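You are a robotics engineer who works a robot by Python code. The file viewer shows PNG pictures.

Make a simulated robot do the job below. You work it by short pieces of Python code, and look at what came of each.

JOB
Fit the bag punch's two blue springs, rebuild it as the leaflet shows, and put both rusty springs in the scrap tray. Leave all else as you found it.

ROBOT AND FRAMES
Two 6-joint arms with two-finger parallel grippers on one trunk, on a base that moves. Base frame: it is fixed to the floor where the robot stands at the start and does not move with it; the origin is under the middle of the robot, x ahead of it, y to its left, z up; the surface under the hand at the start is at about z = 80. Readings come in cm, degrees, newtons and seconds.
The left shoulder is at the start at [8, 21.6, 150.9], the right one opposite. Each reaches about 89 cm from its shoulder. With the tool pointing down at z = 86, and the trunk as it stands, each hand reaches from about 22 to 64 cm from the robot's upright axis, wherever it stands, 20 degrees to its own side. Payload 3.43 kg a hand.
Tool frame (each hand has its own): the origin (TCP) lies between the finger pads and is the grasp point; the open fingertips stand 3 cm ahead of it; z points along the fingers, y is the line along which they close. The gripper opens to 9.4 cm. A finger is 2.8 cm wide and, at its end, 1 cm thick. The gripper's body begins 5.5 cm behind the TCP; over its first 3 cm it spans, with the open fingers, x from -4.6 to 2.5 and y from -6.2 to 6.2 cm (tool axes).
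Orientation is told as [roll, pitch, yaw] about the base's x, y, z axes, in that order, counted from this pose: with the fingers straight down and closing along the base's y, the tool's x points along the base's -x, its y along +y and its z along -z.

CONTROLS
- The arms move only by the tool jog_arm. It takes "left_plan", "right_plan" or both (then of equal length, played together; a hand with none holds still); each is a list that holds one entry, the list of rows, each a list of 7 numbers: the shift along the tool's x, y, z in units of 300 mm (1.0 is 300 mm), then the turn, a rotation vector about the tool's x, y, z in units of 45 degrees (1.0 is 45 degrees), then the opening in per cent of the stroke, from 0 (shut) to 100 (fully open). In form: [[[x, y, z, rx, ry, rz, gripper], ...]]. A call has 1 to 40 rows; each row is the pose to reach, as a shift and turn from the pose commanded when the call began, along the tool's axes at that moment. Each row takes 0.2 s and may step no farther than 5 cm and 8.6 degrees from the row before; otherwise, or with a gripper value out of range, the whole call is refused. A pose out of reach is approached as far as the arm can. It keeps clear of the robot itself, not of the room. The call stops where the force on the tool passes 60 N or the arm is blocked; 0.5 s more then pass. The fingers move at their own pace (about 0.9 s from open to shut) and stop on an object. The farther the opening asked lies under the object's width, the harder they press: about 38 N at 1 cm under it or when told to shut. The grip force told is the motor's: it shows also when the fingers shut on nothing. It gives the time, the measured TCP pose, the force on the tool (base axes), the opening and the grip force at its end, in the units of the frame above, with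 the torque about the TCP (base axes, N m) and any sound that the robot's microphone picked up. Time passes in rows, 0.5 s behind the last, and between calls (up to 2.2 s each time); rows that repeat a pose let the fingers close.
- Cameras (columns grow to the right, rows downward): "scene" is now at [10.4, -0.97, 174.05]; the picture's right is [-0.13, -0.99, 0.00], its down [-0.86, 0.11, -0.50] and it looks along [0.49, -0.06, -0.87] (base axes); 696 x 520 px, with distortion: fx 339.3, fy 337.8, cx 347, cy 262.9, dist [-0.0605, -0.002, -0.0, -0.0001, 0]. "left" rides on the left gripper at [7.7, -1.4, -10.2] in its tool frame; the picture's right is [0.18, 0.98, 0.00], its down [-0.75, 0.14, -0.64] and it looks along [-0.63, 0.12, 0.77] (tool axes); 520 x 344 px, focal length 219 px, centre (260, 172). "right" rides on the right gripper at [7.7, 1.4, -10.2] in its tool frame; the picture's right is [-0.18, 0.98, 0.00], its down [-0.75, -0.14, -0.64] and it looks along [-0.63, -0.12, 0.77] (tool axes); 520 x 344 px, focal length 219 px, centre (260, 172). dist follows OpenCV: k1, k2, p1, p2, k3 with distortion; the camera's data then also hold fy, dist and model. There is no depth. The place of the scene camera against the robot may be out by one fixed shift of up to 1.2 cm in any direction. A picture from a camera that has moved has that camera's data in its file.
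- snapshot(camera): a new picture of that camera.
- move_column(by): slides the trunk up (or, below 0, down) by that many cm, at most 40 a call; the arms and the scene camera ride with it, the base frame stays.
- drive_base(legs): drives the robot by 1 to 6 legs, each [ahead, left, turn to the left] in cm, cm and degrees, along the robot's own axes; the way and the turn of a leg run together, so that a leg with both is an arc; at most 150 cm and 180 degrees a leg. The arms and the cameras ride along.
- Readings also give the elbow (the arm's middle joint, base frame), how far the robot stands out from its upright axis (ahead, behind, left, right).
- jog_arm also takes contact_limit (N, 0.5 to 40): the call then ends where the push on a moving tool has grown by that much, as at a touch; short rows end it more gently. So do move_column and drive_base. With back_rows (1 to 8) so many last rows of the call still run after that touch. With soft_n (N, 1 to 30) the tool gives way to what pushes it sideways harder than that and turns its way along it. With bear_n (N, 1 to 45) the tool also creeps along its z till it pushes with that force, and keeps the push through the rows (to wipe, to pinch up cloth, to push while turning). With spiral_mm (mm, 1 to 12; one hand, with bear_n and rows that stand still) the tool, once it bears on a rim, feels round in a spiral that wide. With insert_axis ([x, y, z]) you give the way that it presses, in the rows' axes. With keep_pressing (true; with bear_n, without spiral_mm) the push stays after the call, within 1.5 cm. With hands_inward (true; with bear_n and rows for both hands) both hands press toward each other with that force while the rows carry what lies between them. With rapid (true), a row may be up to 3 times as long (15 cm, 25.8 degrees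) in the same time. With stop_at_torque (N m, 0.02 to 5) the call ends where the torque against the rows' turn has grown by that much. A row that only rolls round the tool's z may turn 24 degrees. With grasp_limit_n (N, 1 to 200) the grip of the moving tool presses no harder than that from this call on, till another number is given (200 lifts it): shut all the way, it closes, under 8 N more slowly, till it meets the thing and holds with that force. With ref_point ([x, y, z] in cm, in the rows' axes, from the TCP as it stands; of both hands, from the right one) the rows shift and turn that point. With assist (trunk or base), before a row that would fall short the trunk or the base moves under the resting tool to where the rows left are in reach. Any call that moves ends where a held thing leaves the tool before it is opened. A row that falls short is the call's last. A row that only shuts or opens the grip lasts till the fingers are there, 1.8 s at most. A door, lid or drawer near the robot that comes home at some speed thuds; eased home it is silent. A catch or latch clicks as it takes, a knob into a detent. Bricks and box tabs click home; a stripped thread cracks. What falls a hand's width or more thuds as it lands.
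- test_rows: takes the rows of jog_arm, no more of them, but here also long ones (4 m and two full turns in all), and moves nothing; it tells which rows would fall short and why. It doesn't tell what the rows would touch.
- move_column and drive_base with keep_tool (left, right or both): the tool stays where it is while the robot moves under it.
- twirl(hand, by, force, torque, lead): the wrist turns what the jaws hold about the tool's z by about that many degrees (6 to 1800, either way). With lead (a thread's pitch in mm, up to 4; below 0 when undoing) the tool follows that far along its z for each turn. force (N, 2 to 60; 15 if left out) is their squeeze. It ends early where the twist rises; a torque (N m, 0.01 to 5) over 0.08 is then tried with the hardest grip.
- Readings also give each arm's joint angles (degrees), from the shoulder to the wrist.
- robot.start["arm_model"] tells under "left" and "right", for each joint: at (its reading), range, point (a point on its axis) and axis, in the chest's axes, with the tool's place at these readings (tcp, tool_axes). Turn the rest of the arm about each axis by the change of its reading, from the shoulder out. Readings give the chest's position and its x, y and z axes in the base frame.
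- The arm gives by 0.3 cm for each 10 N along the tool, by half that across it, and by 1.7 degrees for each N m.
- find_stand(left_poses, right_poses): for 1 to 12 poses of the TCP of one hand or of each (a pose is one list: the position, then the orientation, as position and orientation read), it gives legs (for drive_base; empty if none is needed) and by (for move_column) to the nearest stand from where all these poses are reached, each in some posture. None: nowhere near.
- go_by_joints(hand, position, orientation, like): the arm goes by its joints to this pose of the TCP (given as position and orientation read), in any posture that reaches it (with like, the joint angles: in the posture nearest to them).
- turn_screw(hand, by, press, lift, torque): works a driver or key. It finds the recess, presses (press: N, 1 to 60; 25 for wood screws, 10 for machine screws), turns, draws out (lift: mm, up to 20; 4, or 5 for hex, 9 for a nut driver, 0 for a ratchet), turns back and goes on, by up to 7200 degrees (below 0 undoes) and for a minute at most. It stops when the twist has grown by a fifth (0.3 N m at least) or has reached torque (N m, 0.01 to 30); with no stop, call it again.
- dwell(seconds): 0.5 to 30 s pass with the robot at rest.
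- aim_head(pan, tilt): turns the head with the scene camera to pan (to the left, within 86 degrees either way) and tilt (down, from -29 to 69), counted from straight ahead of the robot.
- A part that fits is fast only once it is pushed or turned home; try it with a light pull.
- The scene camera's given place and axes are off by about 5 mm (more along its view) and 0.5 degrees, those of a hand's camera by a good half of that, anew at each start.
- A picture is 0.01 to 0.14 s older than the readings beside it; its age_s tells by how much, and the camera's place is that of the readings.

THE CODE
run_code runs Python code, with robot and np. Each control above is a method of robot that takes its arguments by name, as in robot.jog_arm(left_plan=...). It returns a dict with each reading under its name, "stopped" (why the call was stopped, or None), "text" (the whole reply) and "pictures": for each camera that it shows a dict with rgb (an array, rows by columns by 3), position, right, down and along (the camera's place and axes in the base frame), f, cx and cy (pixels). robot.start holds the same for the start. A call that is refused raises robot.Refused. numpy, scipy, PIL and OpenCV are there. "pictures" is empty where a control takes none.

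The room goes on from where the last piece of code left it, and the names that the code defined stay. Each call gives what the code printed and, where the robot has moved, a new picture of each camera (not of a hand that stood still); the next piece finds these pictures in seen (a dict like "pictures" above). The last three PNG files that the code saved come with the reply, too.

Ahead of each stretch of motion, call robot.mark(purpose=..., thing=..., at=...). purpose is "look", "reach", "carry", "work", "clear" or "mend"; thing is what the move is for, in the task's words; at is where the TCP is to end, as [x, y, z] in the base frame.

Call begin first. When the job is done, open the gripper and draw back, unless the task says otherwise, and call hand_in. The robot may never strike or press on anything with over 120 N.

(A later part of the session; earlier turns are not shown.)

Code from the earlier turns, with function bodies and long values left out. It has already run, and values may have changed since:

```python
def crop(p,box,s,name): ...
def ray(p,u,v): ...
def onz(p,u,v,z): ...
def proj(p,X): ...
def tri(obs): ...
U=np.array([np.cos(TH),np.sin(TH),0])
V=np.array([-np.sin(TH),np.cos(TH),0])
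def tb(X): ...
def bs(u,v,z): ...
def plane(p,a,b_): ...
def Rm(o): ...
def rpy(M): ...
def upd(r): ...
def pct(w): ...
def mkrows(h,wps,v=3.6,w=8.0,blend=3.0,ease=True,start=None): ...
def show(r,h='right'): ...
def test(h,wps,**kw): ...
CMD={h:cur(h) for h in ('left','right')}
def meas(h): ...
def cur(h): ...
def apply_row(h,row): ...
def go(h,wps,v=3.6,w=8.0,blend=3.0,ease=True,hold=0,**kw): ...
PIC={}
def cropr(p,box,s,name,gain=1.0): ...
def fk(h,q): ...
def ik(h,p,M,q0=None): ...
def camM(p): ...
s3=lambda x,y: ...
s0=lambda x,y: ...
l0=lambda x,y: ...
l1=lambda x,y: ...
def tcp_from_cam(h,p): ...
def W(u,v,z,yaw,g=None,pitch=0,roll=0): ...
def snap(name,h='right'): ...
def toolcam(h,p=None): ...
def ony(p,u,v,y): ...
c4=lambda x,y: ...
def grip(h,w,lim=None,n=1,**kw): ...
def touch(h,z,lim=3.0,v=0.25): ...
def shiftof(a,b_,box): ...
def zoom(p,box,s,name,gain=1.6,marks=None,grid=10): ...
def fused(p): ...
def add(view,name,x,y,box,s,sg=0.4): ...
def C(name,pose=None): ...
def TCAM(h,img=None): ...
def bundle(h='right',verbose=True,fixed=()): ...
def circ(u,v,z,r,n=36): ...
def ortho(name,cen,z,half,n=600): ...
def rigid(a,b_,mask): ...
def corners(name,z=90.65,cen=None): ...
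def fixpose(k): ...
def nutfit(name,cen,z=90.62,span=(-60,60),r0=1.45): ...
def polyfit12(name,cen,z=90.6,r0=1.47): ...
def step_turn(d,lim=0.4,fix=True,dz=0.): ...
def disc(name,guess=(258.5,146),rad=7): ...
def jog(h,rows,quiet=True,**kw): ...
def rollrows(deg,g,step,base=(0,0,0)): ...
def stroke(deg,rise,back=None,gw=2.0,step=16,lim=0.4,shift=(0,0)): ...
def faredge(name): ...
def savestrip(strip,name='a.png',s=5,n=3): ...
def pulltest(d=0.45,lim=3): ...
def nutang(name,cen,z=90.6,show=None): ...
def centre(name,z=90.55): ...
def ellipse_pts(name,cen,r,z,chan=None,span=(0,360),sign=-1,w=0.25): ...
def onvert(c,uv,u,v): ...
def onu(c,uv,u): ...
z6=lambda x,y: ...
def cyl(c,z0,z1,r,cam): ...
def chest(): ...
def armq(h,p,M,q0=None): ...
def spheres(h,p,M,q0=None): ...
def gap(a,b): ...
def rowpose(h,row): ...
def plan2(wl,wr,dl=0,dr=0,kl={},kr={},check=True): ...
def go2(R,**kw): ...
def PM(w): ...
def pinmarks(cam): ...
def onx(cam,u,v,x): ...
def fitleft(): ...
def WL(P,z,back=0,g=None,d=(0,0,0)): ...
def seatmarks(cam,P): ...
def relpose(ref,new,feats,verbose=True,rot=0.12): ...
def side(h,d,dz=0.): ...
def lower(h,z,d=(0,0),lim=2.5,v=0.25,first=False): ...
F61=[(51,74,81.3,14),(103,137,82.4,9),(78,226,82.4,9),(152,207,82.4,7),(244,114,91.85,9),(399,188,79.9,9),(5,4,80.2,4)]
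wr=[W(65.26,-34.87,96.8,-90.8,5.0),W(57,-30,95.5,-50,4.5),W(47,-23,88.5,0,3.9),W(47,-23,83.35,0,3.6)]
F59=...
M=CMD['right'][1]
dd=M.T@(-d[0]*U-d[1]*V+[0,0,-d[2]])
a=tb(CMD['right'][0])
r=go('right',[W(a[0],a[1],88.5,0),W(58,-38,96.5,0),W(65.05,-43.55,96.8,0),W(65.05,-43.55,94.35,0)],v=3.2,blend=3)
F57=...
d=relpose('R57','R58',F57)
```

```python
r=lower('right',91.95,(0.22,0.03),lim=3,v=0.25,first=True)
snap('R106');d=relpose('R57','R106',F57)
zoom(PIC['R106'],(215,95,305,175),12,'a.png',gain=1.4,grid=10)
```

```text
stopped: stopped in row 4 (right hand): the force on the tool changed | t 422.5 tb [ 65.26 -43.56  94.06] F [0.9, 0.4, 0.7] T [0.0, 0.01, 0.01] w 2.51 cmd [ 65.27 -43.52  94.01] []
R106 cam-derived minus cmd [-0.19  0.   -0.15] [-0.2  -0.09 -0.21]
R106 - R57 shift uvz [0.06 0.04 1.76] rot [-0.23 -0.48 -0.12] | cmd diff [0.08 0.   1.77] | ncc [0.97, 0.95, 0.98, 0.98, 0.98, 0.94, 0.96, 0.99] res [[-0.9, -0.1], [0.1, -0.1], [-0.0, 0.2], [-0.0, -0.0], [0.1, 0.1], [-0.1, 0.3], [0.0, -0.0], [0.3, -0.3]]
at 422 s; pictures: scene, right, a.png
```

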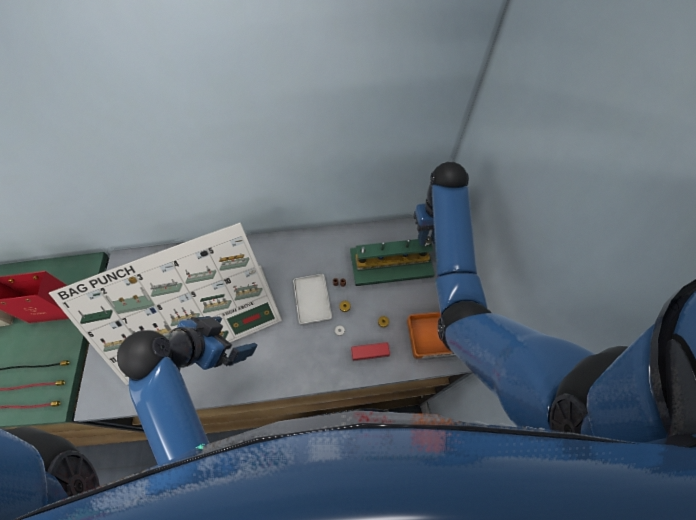

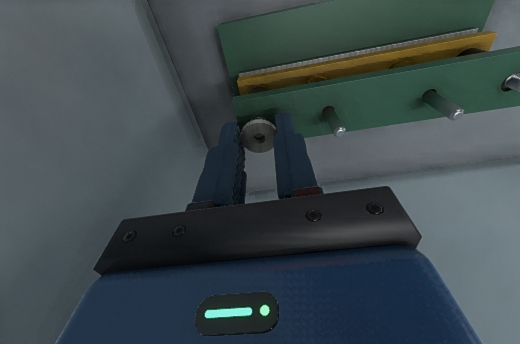

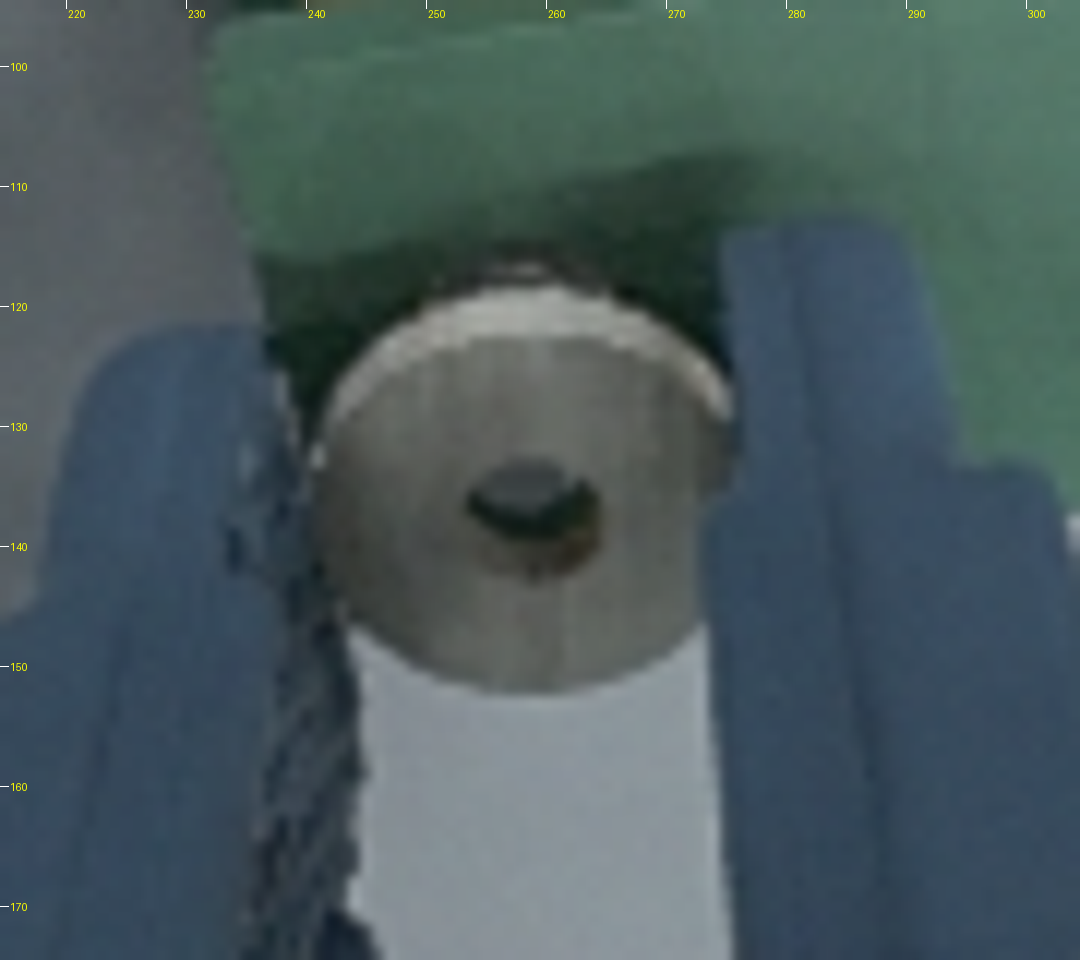

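```python
side('right',(-0.11,-0.07),0.06)
snap('R107');d=relpose('R57','R107',F57)
zoom(PIC['R107'],(240,115,280,155),24,'a.png',gain=1.8,grid=5)
```

```text
R107 cam-derived minus cmd [-0.1   0.02 -0.1 ] [-0.11 -0.07 -0.08]
R107 - R57 shift uvz [-0.04 -0.05  1.83] rot [-0.26 -0.5  -0.12] | cmd diff [-0.03 -0.07  1.83] | ncc [0.97, 0.95, 0.98, 0.98, 0.98, 0.95, 0.95, 0.99] res [[-1.0, 0.0], [0.2, -0.2], [0.0, 0.0], [0.0, 0.0], [-0.1, 0.1], [-0.1, 0.3], [-0.0, 0.0], [0.4, -0.2]]
at 423 s; pictures: scene, a.png
```

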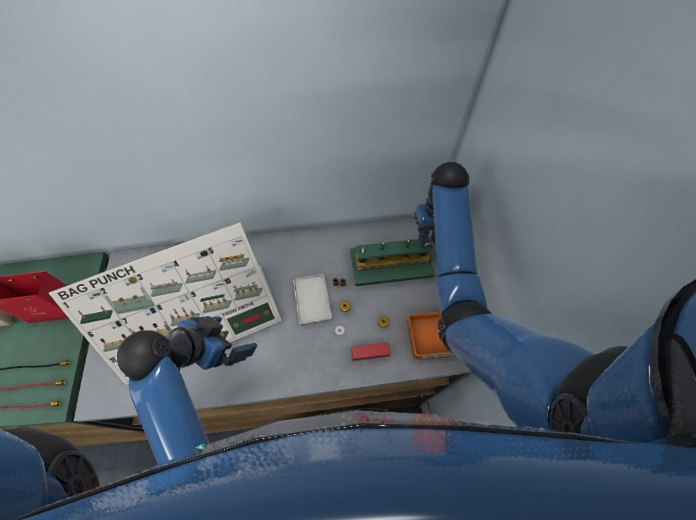

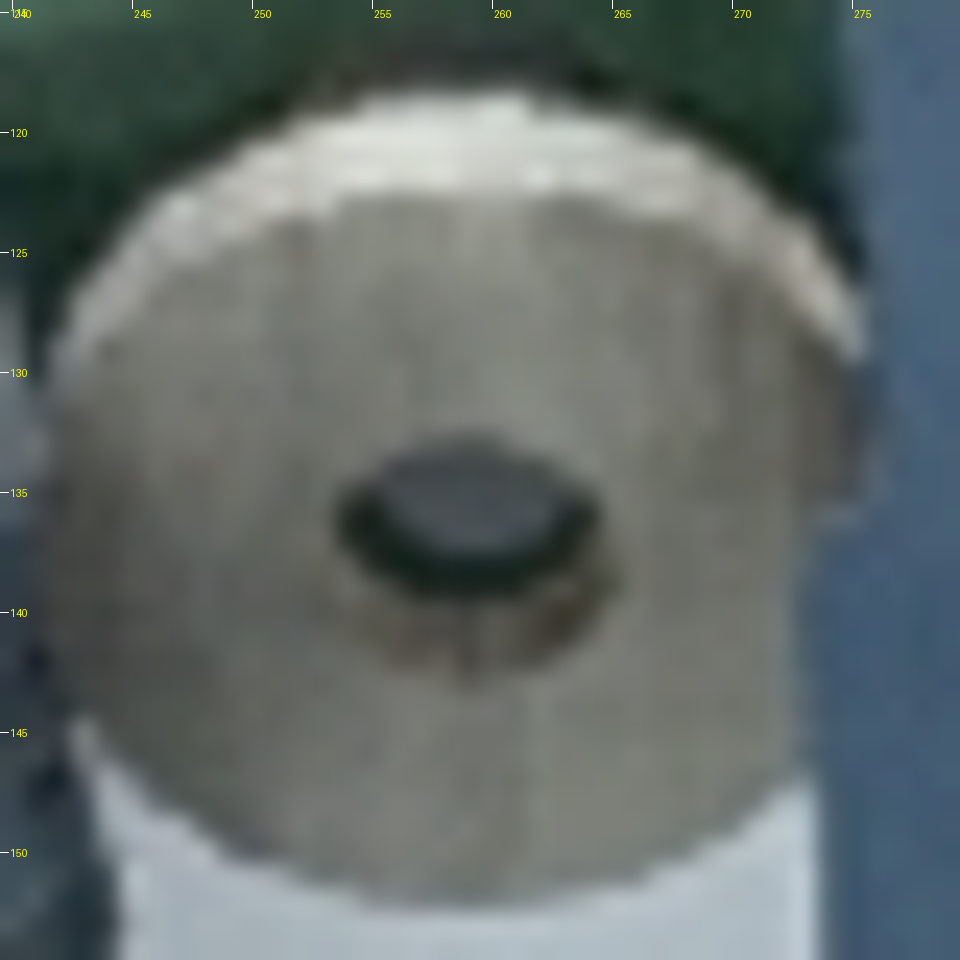

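```python
r=lower('right',91.95,lim=4,v=0.25)
snap('R108');d=relpose('R57','R108',F57)
zoom(PIC['R108'],(215,95,305,175),12,'a.png',gain=1.4,grid=10)
```

```text
stopped: stopped in row 3 (right hand): the force on the tool changed | t 424.0 tb [ 65.23 -43.55  93.88] F [-0.1, -0.5, -0.4] T [0.01, -0.02, 0.01] w 2.51 cmd [ 65.16 -43.59  93.9 ] []
R108 cam-derived minus cmd [-0.19  0.04 -0.08] [-0.23 -0.08 -0.12]
R108 - R57 shift uvz [-0.02 -0.05  1.69] rot [-0.23 -0.49 -0.12] | cmd diff [-0.03 -0.07  1.66] | ncc [0.97, 0.95, 0.98, 0.98, 0.98, 0.96, 0.96, 0.99] res [[-1.1, -0.2], [0.1, -0.0], [0.0, 0.2], [-0.2, -0.0], [0.0, 0.2], [0.0, 0.2], [0.1, -0.0], [0.3, -0.3]]
at 424 s; pictures: scene, a.png
```

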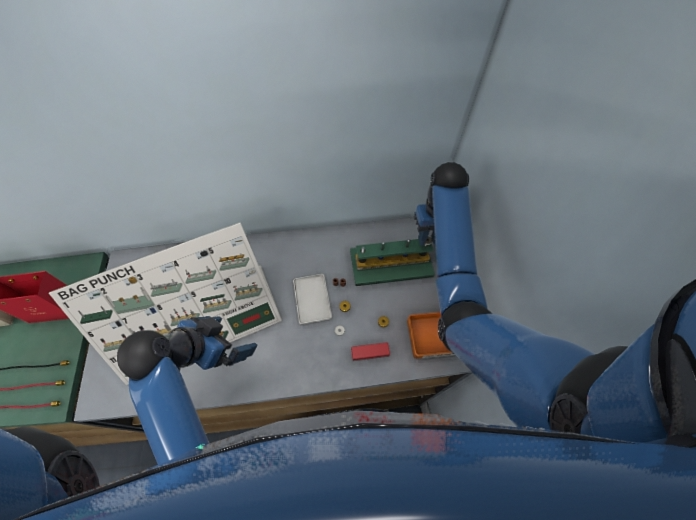

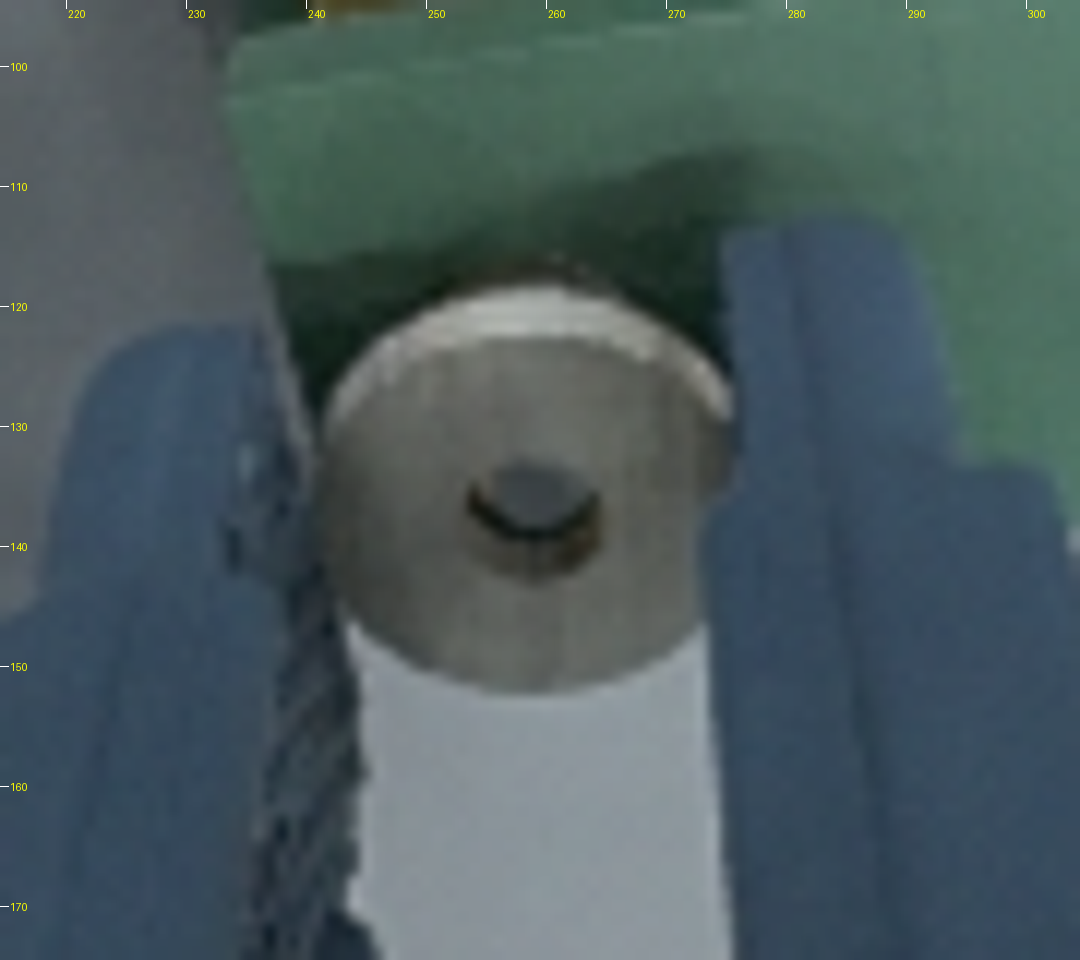

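```python
r=lower('right',91.95,(-0.05,0.01),lim=8,v=0.2,first=True)
snap('R109');d=relpose('R57','R109',F57)
zoom(PIC['R109'],(215,95,305,175),12,'a.png',gain=1.4,grid=10)
```

```text
stopped: None | t 426.4 tb [ 65.14 -43.56  92.21] F [1.1, -0.8, 6.1] T [0.02, -0.03, 0.0] w 2.51 cmd [ 65.11 -43.58  91.95] []
R109 cam-derived minus cmd [-0.17  0.05  0.21] [-0.11 -0.18 -0.18]
R109 - R57 shift uvz [-0.06 -0.06  0.07] rot [-0.22 -0.58 -0.08] | cmd diff [-0.08 -0.06 -0.29] | ncc [0.99, 0.99, 0.99, 0.99, 0.98, 0.96, 0.96, 0.99] res [[-1.1, 0.1], [-0.1, -0.2], [-0.2, 0.2], [0.0, 0.1], [0.3, 0.2], [-0.2, 0.2], [0.5, -0.2], [0.5, -0.2]]
at 426 s; pictures: scene, right, a.png
```

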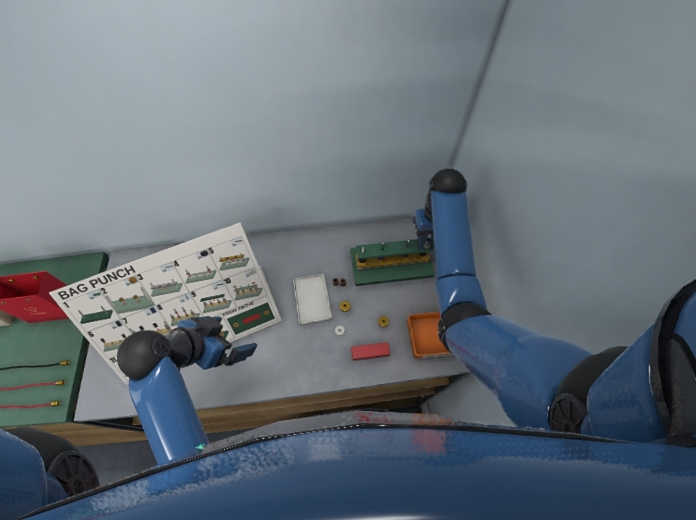

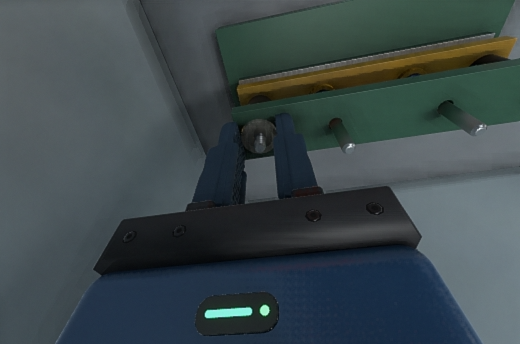

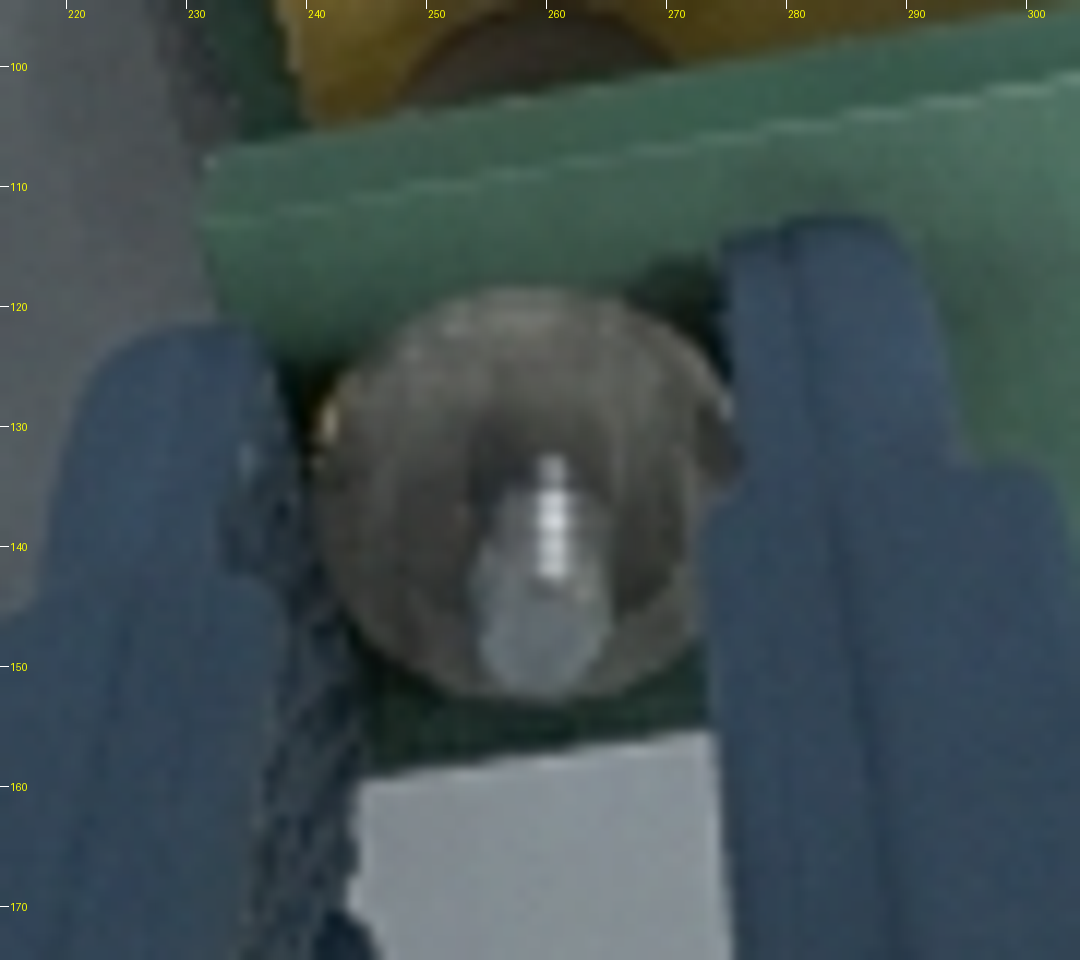

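```python
a=tb(CMD['right'][0])
robot.mark(purpose='clear',thing='right washer',at=[float(x) for x in bs(a[0],a[1],96)])
jog('right',[[0,0,-0.3/30,0,0,0,pct(3.0)],[0,0,-0.35/30,0,0,0,pct(3.5)]])
snap('R110')
robot.mark(purpose='reach',thing='left washer',at=[float(x) for x in bs(47,-17,83.15)])
wr=[W(a[0],a[1],96.6,0,3.6),W(56,-31,95,40,3.8),W(47,-17,88.5,90,3.8),W(47,-17,83.25,90,3.5)]
_=plan2(None,wr,kr=dict(v=3.2,blend=2.5))
r=go('right',wr,v=3.2,blend=2.5)
snap('R111')
F55=[(258,134,80.25,9),(152,128,81.3,12),(348,95,81.9,8),(403,86,81.9,8),(70,198,80.6,8),(33,79,79.9,7)]
d=relpose('R55','R111',F55)
zoom(PIC['R110'],(215,95,305,175),12,'a.png',gain=1.4,grid=10)
```

```text
R110 cam-derived minus cmd [-0.27  0.05 -0.09] [-0.12  0.16 -0.08]
rows {'left': 1, 'right': 16} gap [36.1, 35.8, 35.0, 34.1, 32.9, 31.6, 29.5, 26.7, 24.0, 21.6, 19.3, 17.3, 15.8, 15.0, 15.2, 15.3] wall 1.6 ikerr 0.0 q [ 18. -24.   0. 136.  26. -96. -54.] [-31.   1.   0.  90.   0. -91. -59.]
stopped: None | t 430.8 | pos [49.71, -4.76, 83.07] tb [ 46.99 -16.89  83.07] ori [0.1, 0.3, 104.2] F [-0.6, 0.0, 0.1] T [0.01, -0.01, 0.04] w 3.52 ff 0.1 j [-31.1, 1.3, 0.0, 89.7, -0.3, -91.3, -58.9] chest [11.2, -11.62, 142.92]
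   > right joints allow a turn about the tool's z of: [230.0, -110.0]
   meas-cmd [-0.03  0.1  -0.18] [-0.32  0.02 -0.1 ]
R111 cam-derived minus cmd [-0.14  0.   -0.25] [-0.45 -0.04 -0.16]
R111 - R55 shift uvz [0.07 0.04 0.04] rot [-0.26 -0.12  0.03] | cmd diff [-0.   -0.    0.13] | ncc [0.99, 1.0, 1.0, 0.99, 0.98, 1.0] res [[-0.0, -0.0], [-0.1, -0.0], [0.0, -0.0], [0.0, -0.0], [-0.1, -0.1], [0.1, 0.1]]
at 431 s; pictures: scene, right, a.png
```

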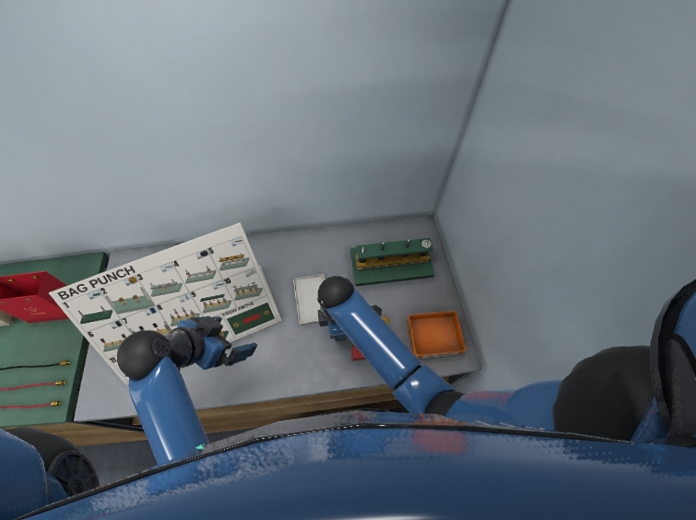

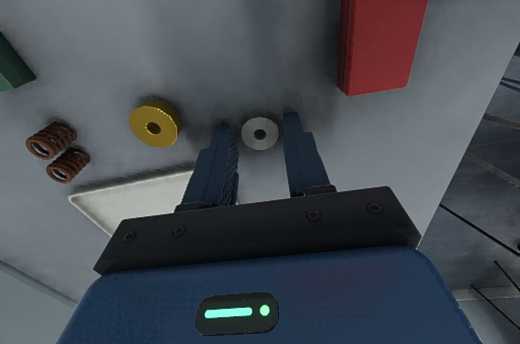

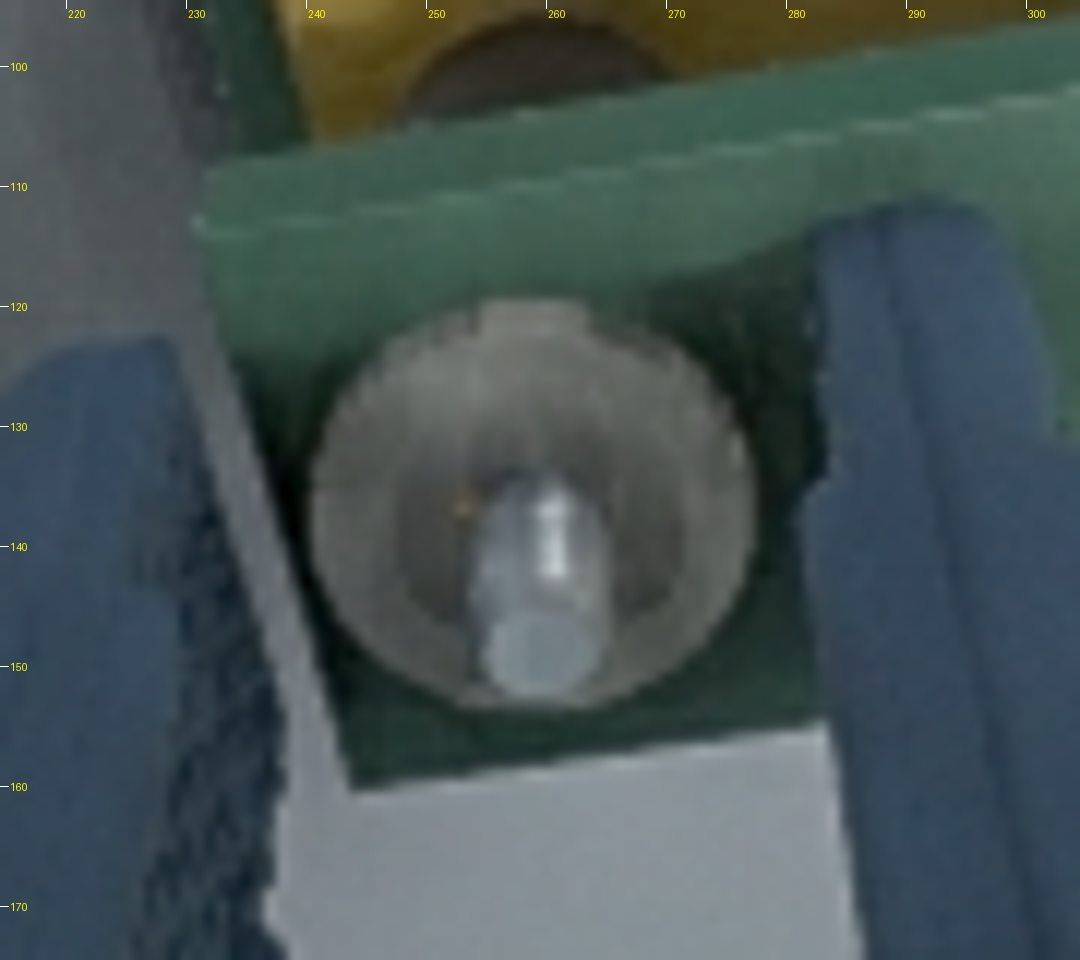

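```python
M=CMD['right'][1];dd=M.T@(-0.05*U-0.03*V+[0,0,-0.05])
r=jog('right',[[*(dd/30),0,0,0,pct(3.1)],[*(dd/30),0,0,0,pct(2.1)]],quiet=False);snap('R112')
assert 2.4<r['right_grip_width']<2.7
a=tb(CMD['right'][0])
robot.mark(purpose='carry',thing='left washer, onto the left stud',at=[float(x) for x in bs(65.44,-25.72,92.25)])
r=go('right',[W(a[0],a[1],89.5,90),W(58.5,-22.5,96.3,90),W(65.42,-25.72,96.6,90),W(65.42,-25.72,94.3,90)],v=3.0,blend=3)
snap('R113')
F53=[(238,63,91.85,12),(209,127,81.5,8),(321,109,81.5,8),(376,129,81.3,11),(470,12,81.3,10),(392,154,80.6,8),(490,108,81.9,9)]
d=relpose('R53','R113',F53);d=relpose('R53','R54',F53)
zoom(PIC['R113'],(230,105,290,160),18,'a.png',gain=1.6,grid=5)
zoom(PIC['R53'],(230,105,290,160),18,'b.png',gain=1.6,grid=5)
zoom(PIC['R54'],(230,105,290,160),18,'c.png',gain=1.6,grid=5)
```

```text
stopped: None | t 432.0 | pos [49.77, -4.8, 83.08] tb [ 47.04 -16.94  83.08] ori [0.1, 0.3, 104.2] F [0.3, 0.3, -0.6] T [-0.02, 0.0, 0.02] w 2.51 ff 13.9 j [-31.0, 1.2, 0.0, 89.9, -0.3, -91.3, -59.0] chest [11.2, -11.61, 142.92]
   > right joints allow a turn about the tool's z of: [230.0, -110.0]
R112 cam-derived minus cmd [-0.1  -0.04 -0.17] [-0.47 -0.02 -0.03]
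stopped: None | t 435.0 | pos [69.77, -8.75, 94.08] tb [ 65.45 -25.71  94.08] ori [0.1, 0.3, 104.2] F [-0.5, -0.2, -0.5] T [-0.02, -0.01, 0.02] w 2.48 ff 14.0 j [-11.5, 25.1, 0.0, 77.0, -0.3, -102.3, -78.6] chest [11.22, -11.61, 142.92]
   > right joints allow a turn about the tool's z of: [250.0, -90.0]
   meas-cmd [ 0.02  0.01 -0.22] [-0.32  0.02 -0.1 ]
R113 cam-derived minus cmd [-0.07  0.01 -0.11] [-0.4   0.   -0.11]
R113 - R53 shift uvz [-0.02  0.13  1.98] rot [-0.39 -0.45  0.03] | cmd diff [-0.02 -0.03  2.05] | ncc [0.98, 1.0, 0.98, 0.96, 0.99, 0.98, 0.99] res [[0.1, 0.1], [-0.1, -0.0], [-0.5, 0.0], [-0.0, 0.0], [0.2, -0.2], [0.2, 0.3], [-0.6, -0.2]]
R54 - R53 shift uvz [-0.05  0.02  2.07] rot [-0.01 -0.07  0.02] | cmd diff [-0.    0.    2.15] | ncc [0.98, 1.0, 0.99, 0.97, 0.99, 0.99, 0.99] res [[0.0, -0.1], [0.0, 0.1], [-0.7, 0.1], [0.3, -0.1], [0.2, 0.1], [0.3, 0.2], [-0.9, -0.6]]
at 435 s; pictures: scene, right, a.png, b.png, c.png
```

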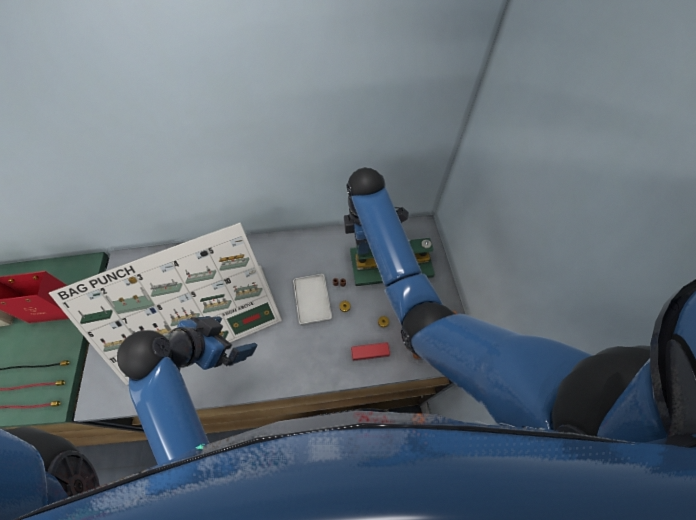

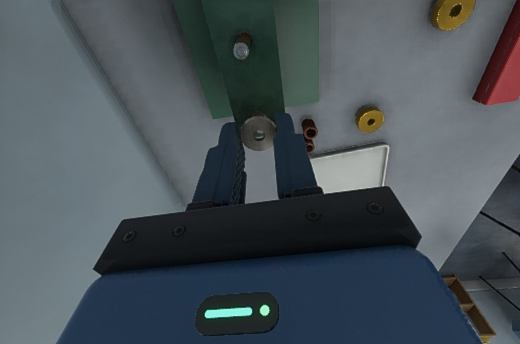

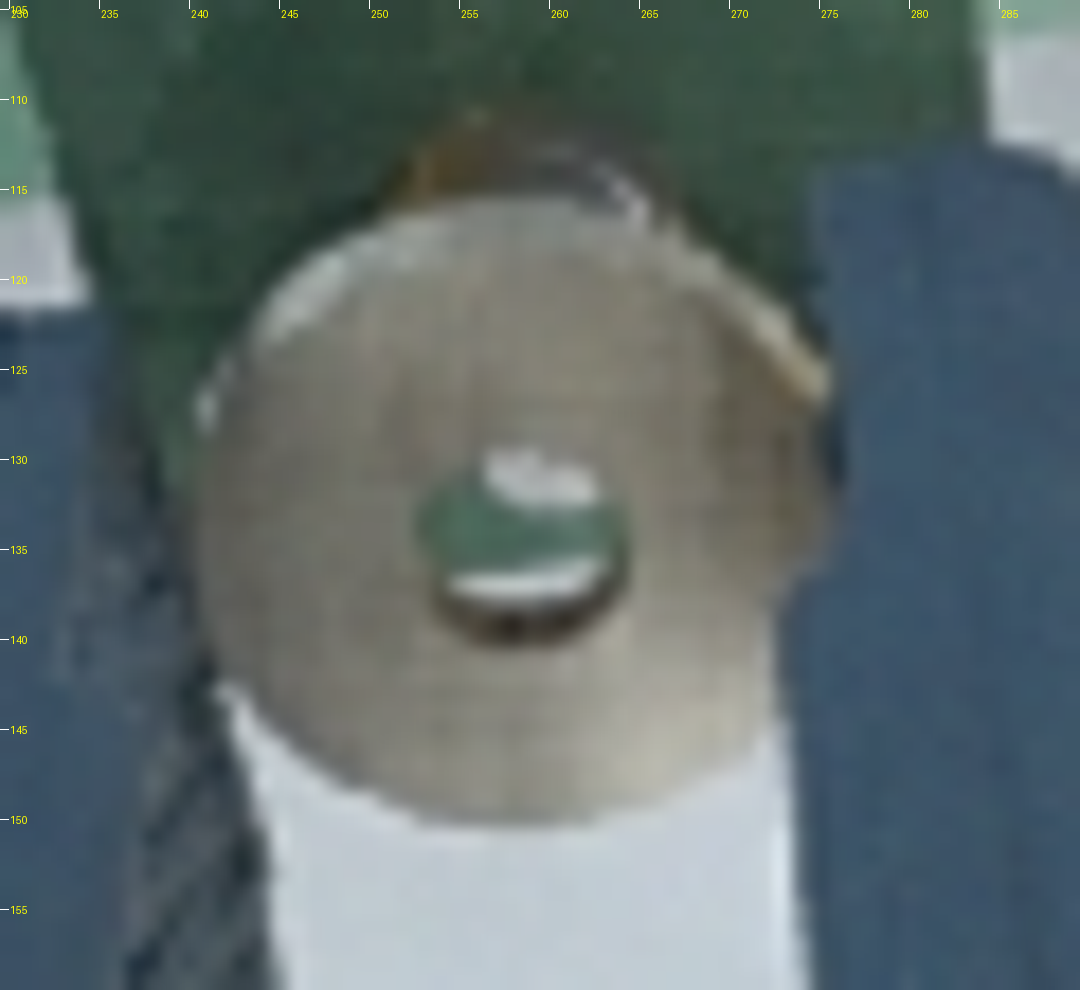

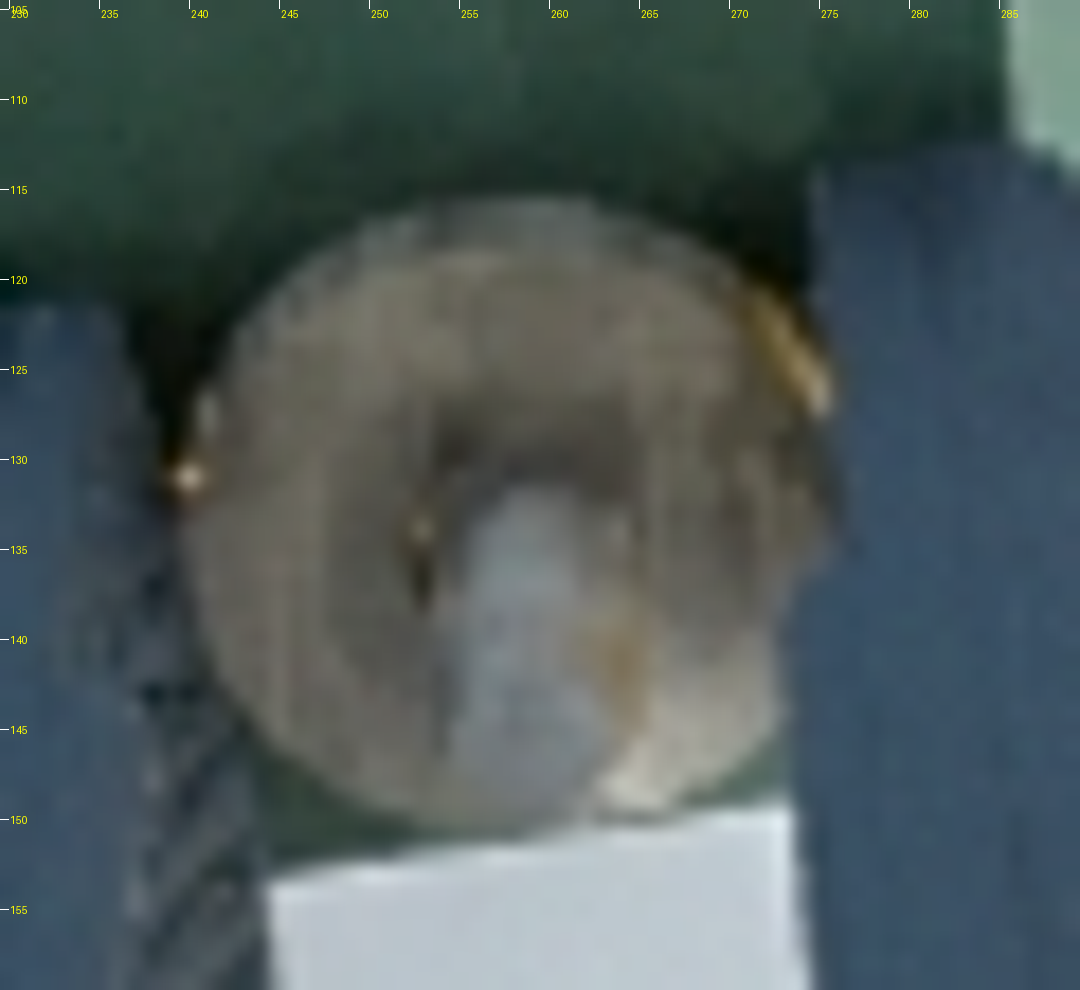

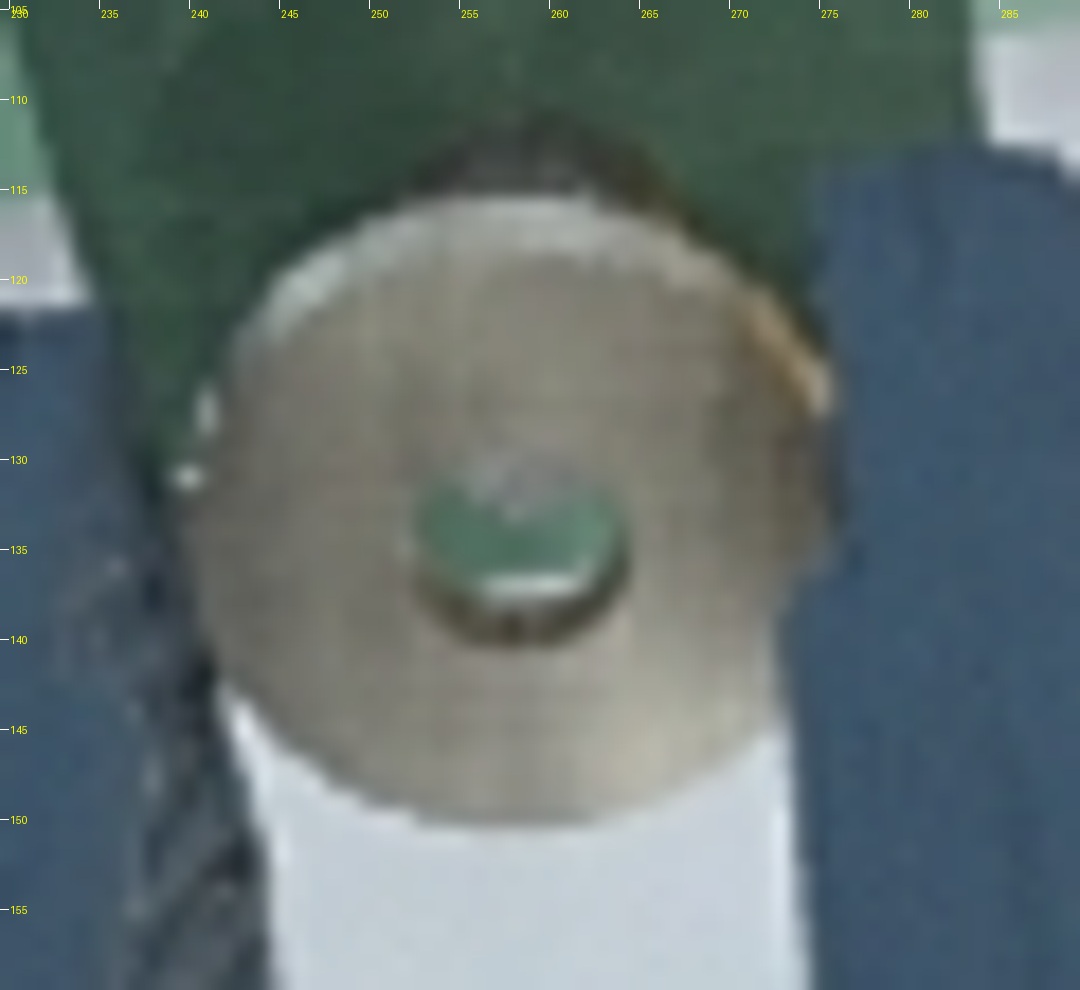

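```python
r=lower('right',92.1,(-0.07,-0.13),lim=7,v=0.22,first=True)
snap('R114');d=relpose('R53','R114',F53)
zoom(PIC['R114'],(230,105,290,160),18,'a.png',gain=1.6,grid=5)
```

```text
stopped: stopped in row 11 (right hand): the force on the tool change | t 438.2 tb [ 65.34 -25.81  92.28] F [-0.7, -1.0, 1.9] T [-0.02, -0.03, -0.01] w 2.48 cmd [ 65.35 -25.85  92.38] []
R114 cam-derived minus cmd [-0.15 -0.04  0.  ] [-0.41  0.02 -0.17]
R114 - R53 shift uvz [-0.09 -0.02  0.11] rot [-0.39 -0.35 -0.05] | cmd diff [-0.09 -0.16  0.13] | ncc [0.99, 1.0, 0.98, 0.97, 0.99, 0.99, 1.0] res [[0.3, 0.1], [-0.3, 0.0], [-0.2, -0.3], [-0.2, -0.0], [-0.1, -0.1], [0.1, 0.2], [0.1, -0.0]]
at 438 s; pictures: scene, right, a.png
```

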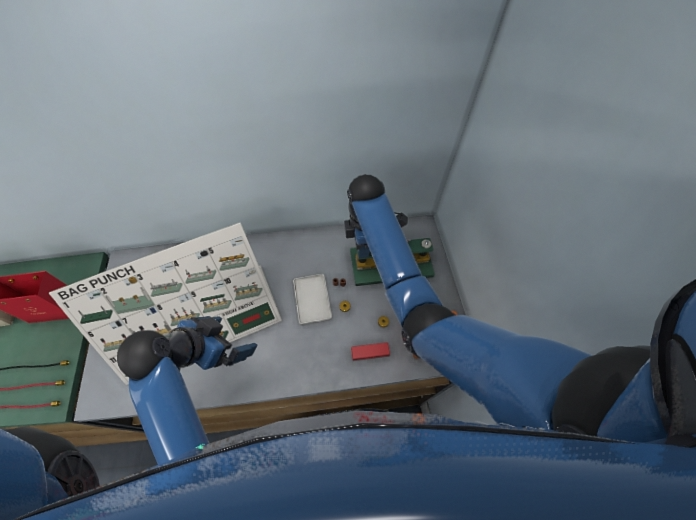

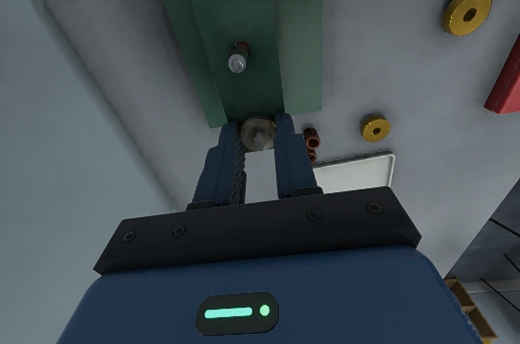

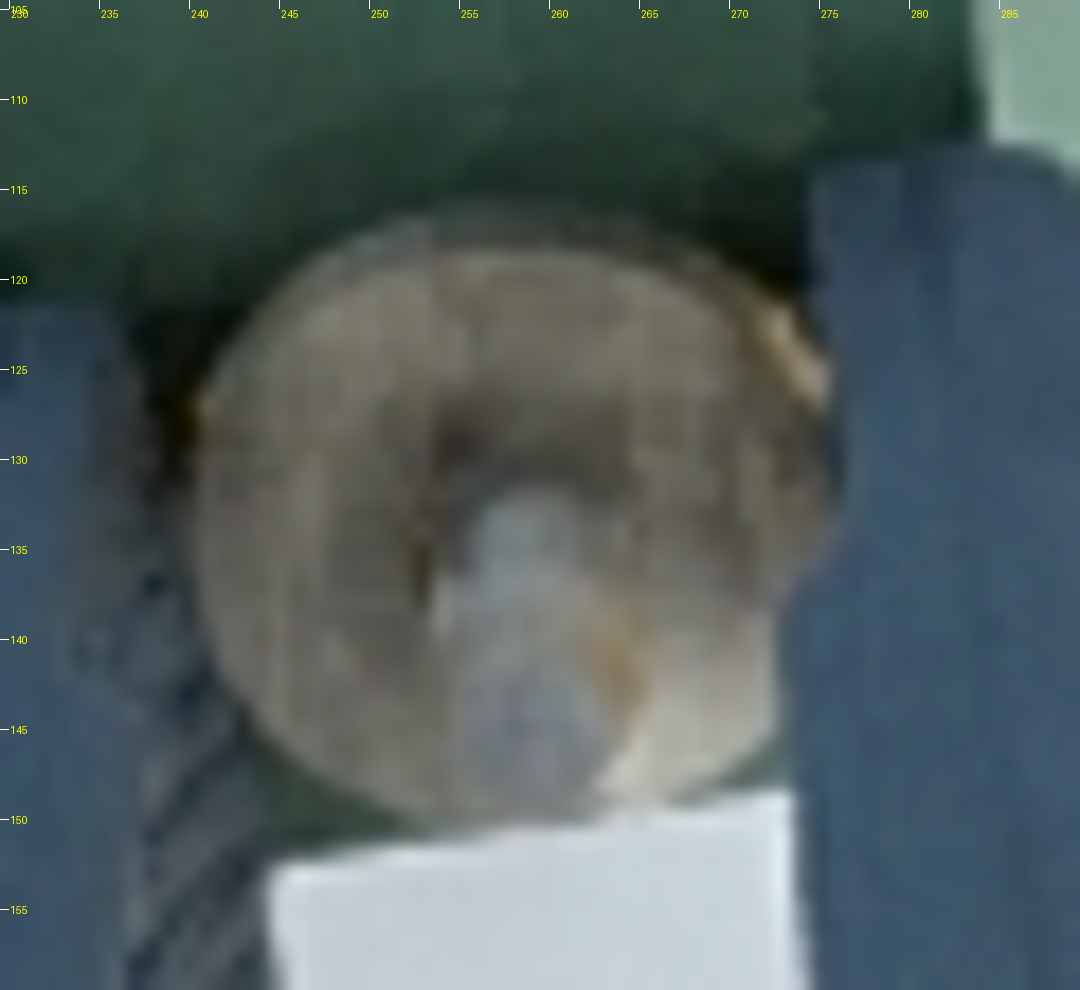

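```python
a=tb(CMD['right'][0])
robot.mark(purpose='clear',thing='left washer',at=[float(x) for x in bs(a[0],a[1],95.5)])
jog('right',[[0,0,-0.05/30,0,0,0,pct(3.5)]])
snap('R115')
robot.mark(purpose='reach',thing='left thumb nut',at=[float(x) for x in bs(53.5,-19.5,83.2)])
wr=[W(a[0],a[1],96,90,3.8),W(58,-22,95,105,4.2),W(53.5,-19.5,88.5,119.6,4.2),W(53.5,-19.5,83.3,119.6,3.9)]
r=go('right',wr,v=3.0,blend=2.2)
snap('R116')
F50=[(258,146,81.3,14),(170,53,81.3,9),(97,156,80.6,8),(272,190,80.6,6),(395,176,80.0,8),(434,199,81.9,8),(446,14,81.3,10)]
d=relpose('R50','R116',F50)
for n in('R48','R49','R50'): print(n,tb(PIC[n]['cmd'][0]),PIC[n]['w'])
zoom(PIC['R116'],(220,100,300,180),12,'a.png',gain=1.4,grid=5)
zoom(PIC['R48'],(220,100,300,180),12,'b.png',gain=1.4,grid=5)
zoom(PIC['R49'],(220,100,300,180),12,'c.png',gain=1.4,grid=5)
```

```text
R115 cam-derived minus cmd [-0.14 -0.03 -0.09] [-0.42  0.02 -0.16]
stopped: None | t 441.4 | pos [56.75, -5.56, 83.04] tb [ 53.62 -19.4   83.04] ori [0.2, 0.2, 133.8] F [-1.0, 0.8, 0.0] T [0.01, -0.03, 0.01] w 3.99 ff 0.0 j [-23.3, 8.9, 0.0, 80.5, -0.2, -89.7, -96.3] chest [11.18, -11.62, 142.92]
   > right joints allow a turn about the tool's z of: [260.0, -70.0]
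   meas-cmd [ 0.09  0.12 -0.26] [-0.28  0.01 -0.1 ]
R116 cam-derived minus cmd [ 0.03 -0.03 -0.11] [-0.32  0.05 -0.12]
R116 - R50 shift uvz [0.19 0.   0.15] rot [-0.15 -0.09 -0.28] | cmd diff [ 0.   -0.    0.22] | ncc [0.97, 0.98, 0.99, 0.99, 1.0, 0.99, 0.99] res [[-0.0, 0.1], [0.0, 0.1], [-0.0, 0.0], [-0.0, -0.2], [-0.1, 0.0], [-0.1, 0.0], [0.1, -0.1]]
R48 [ 65.41 -25.95  93.07] 2.76
R49 [ 53.5  -19.5   83.08] 2.76
R50 [ 53.5  -19.5   83.08] 3.86
at 441 s; pictures: scene, right, a.png, b.png, c.png
```

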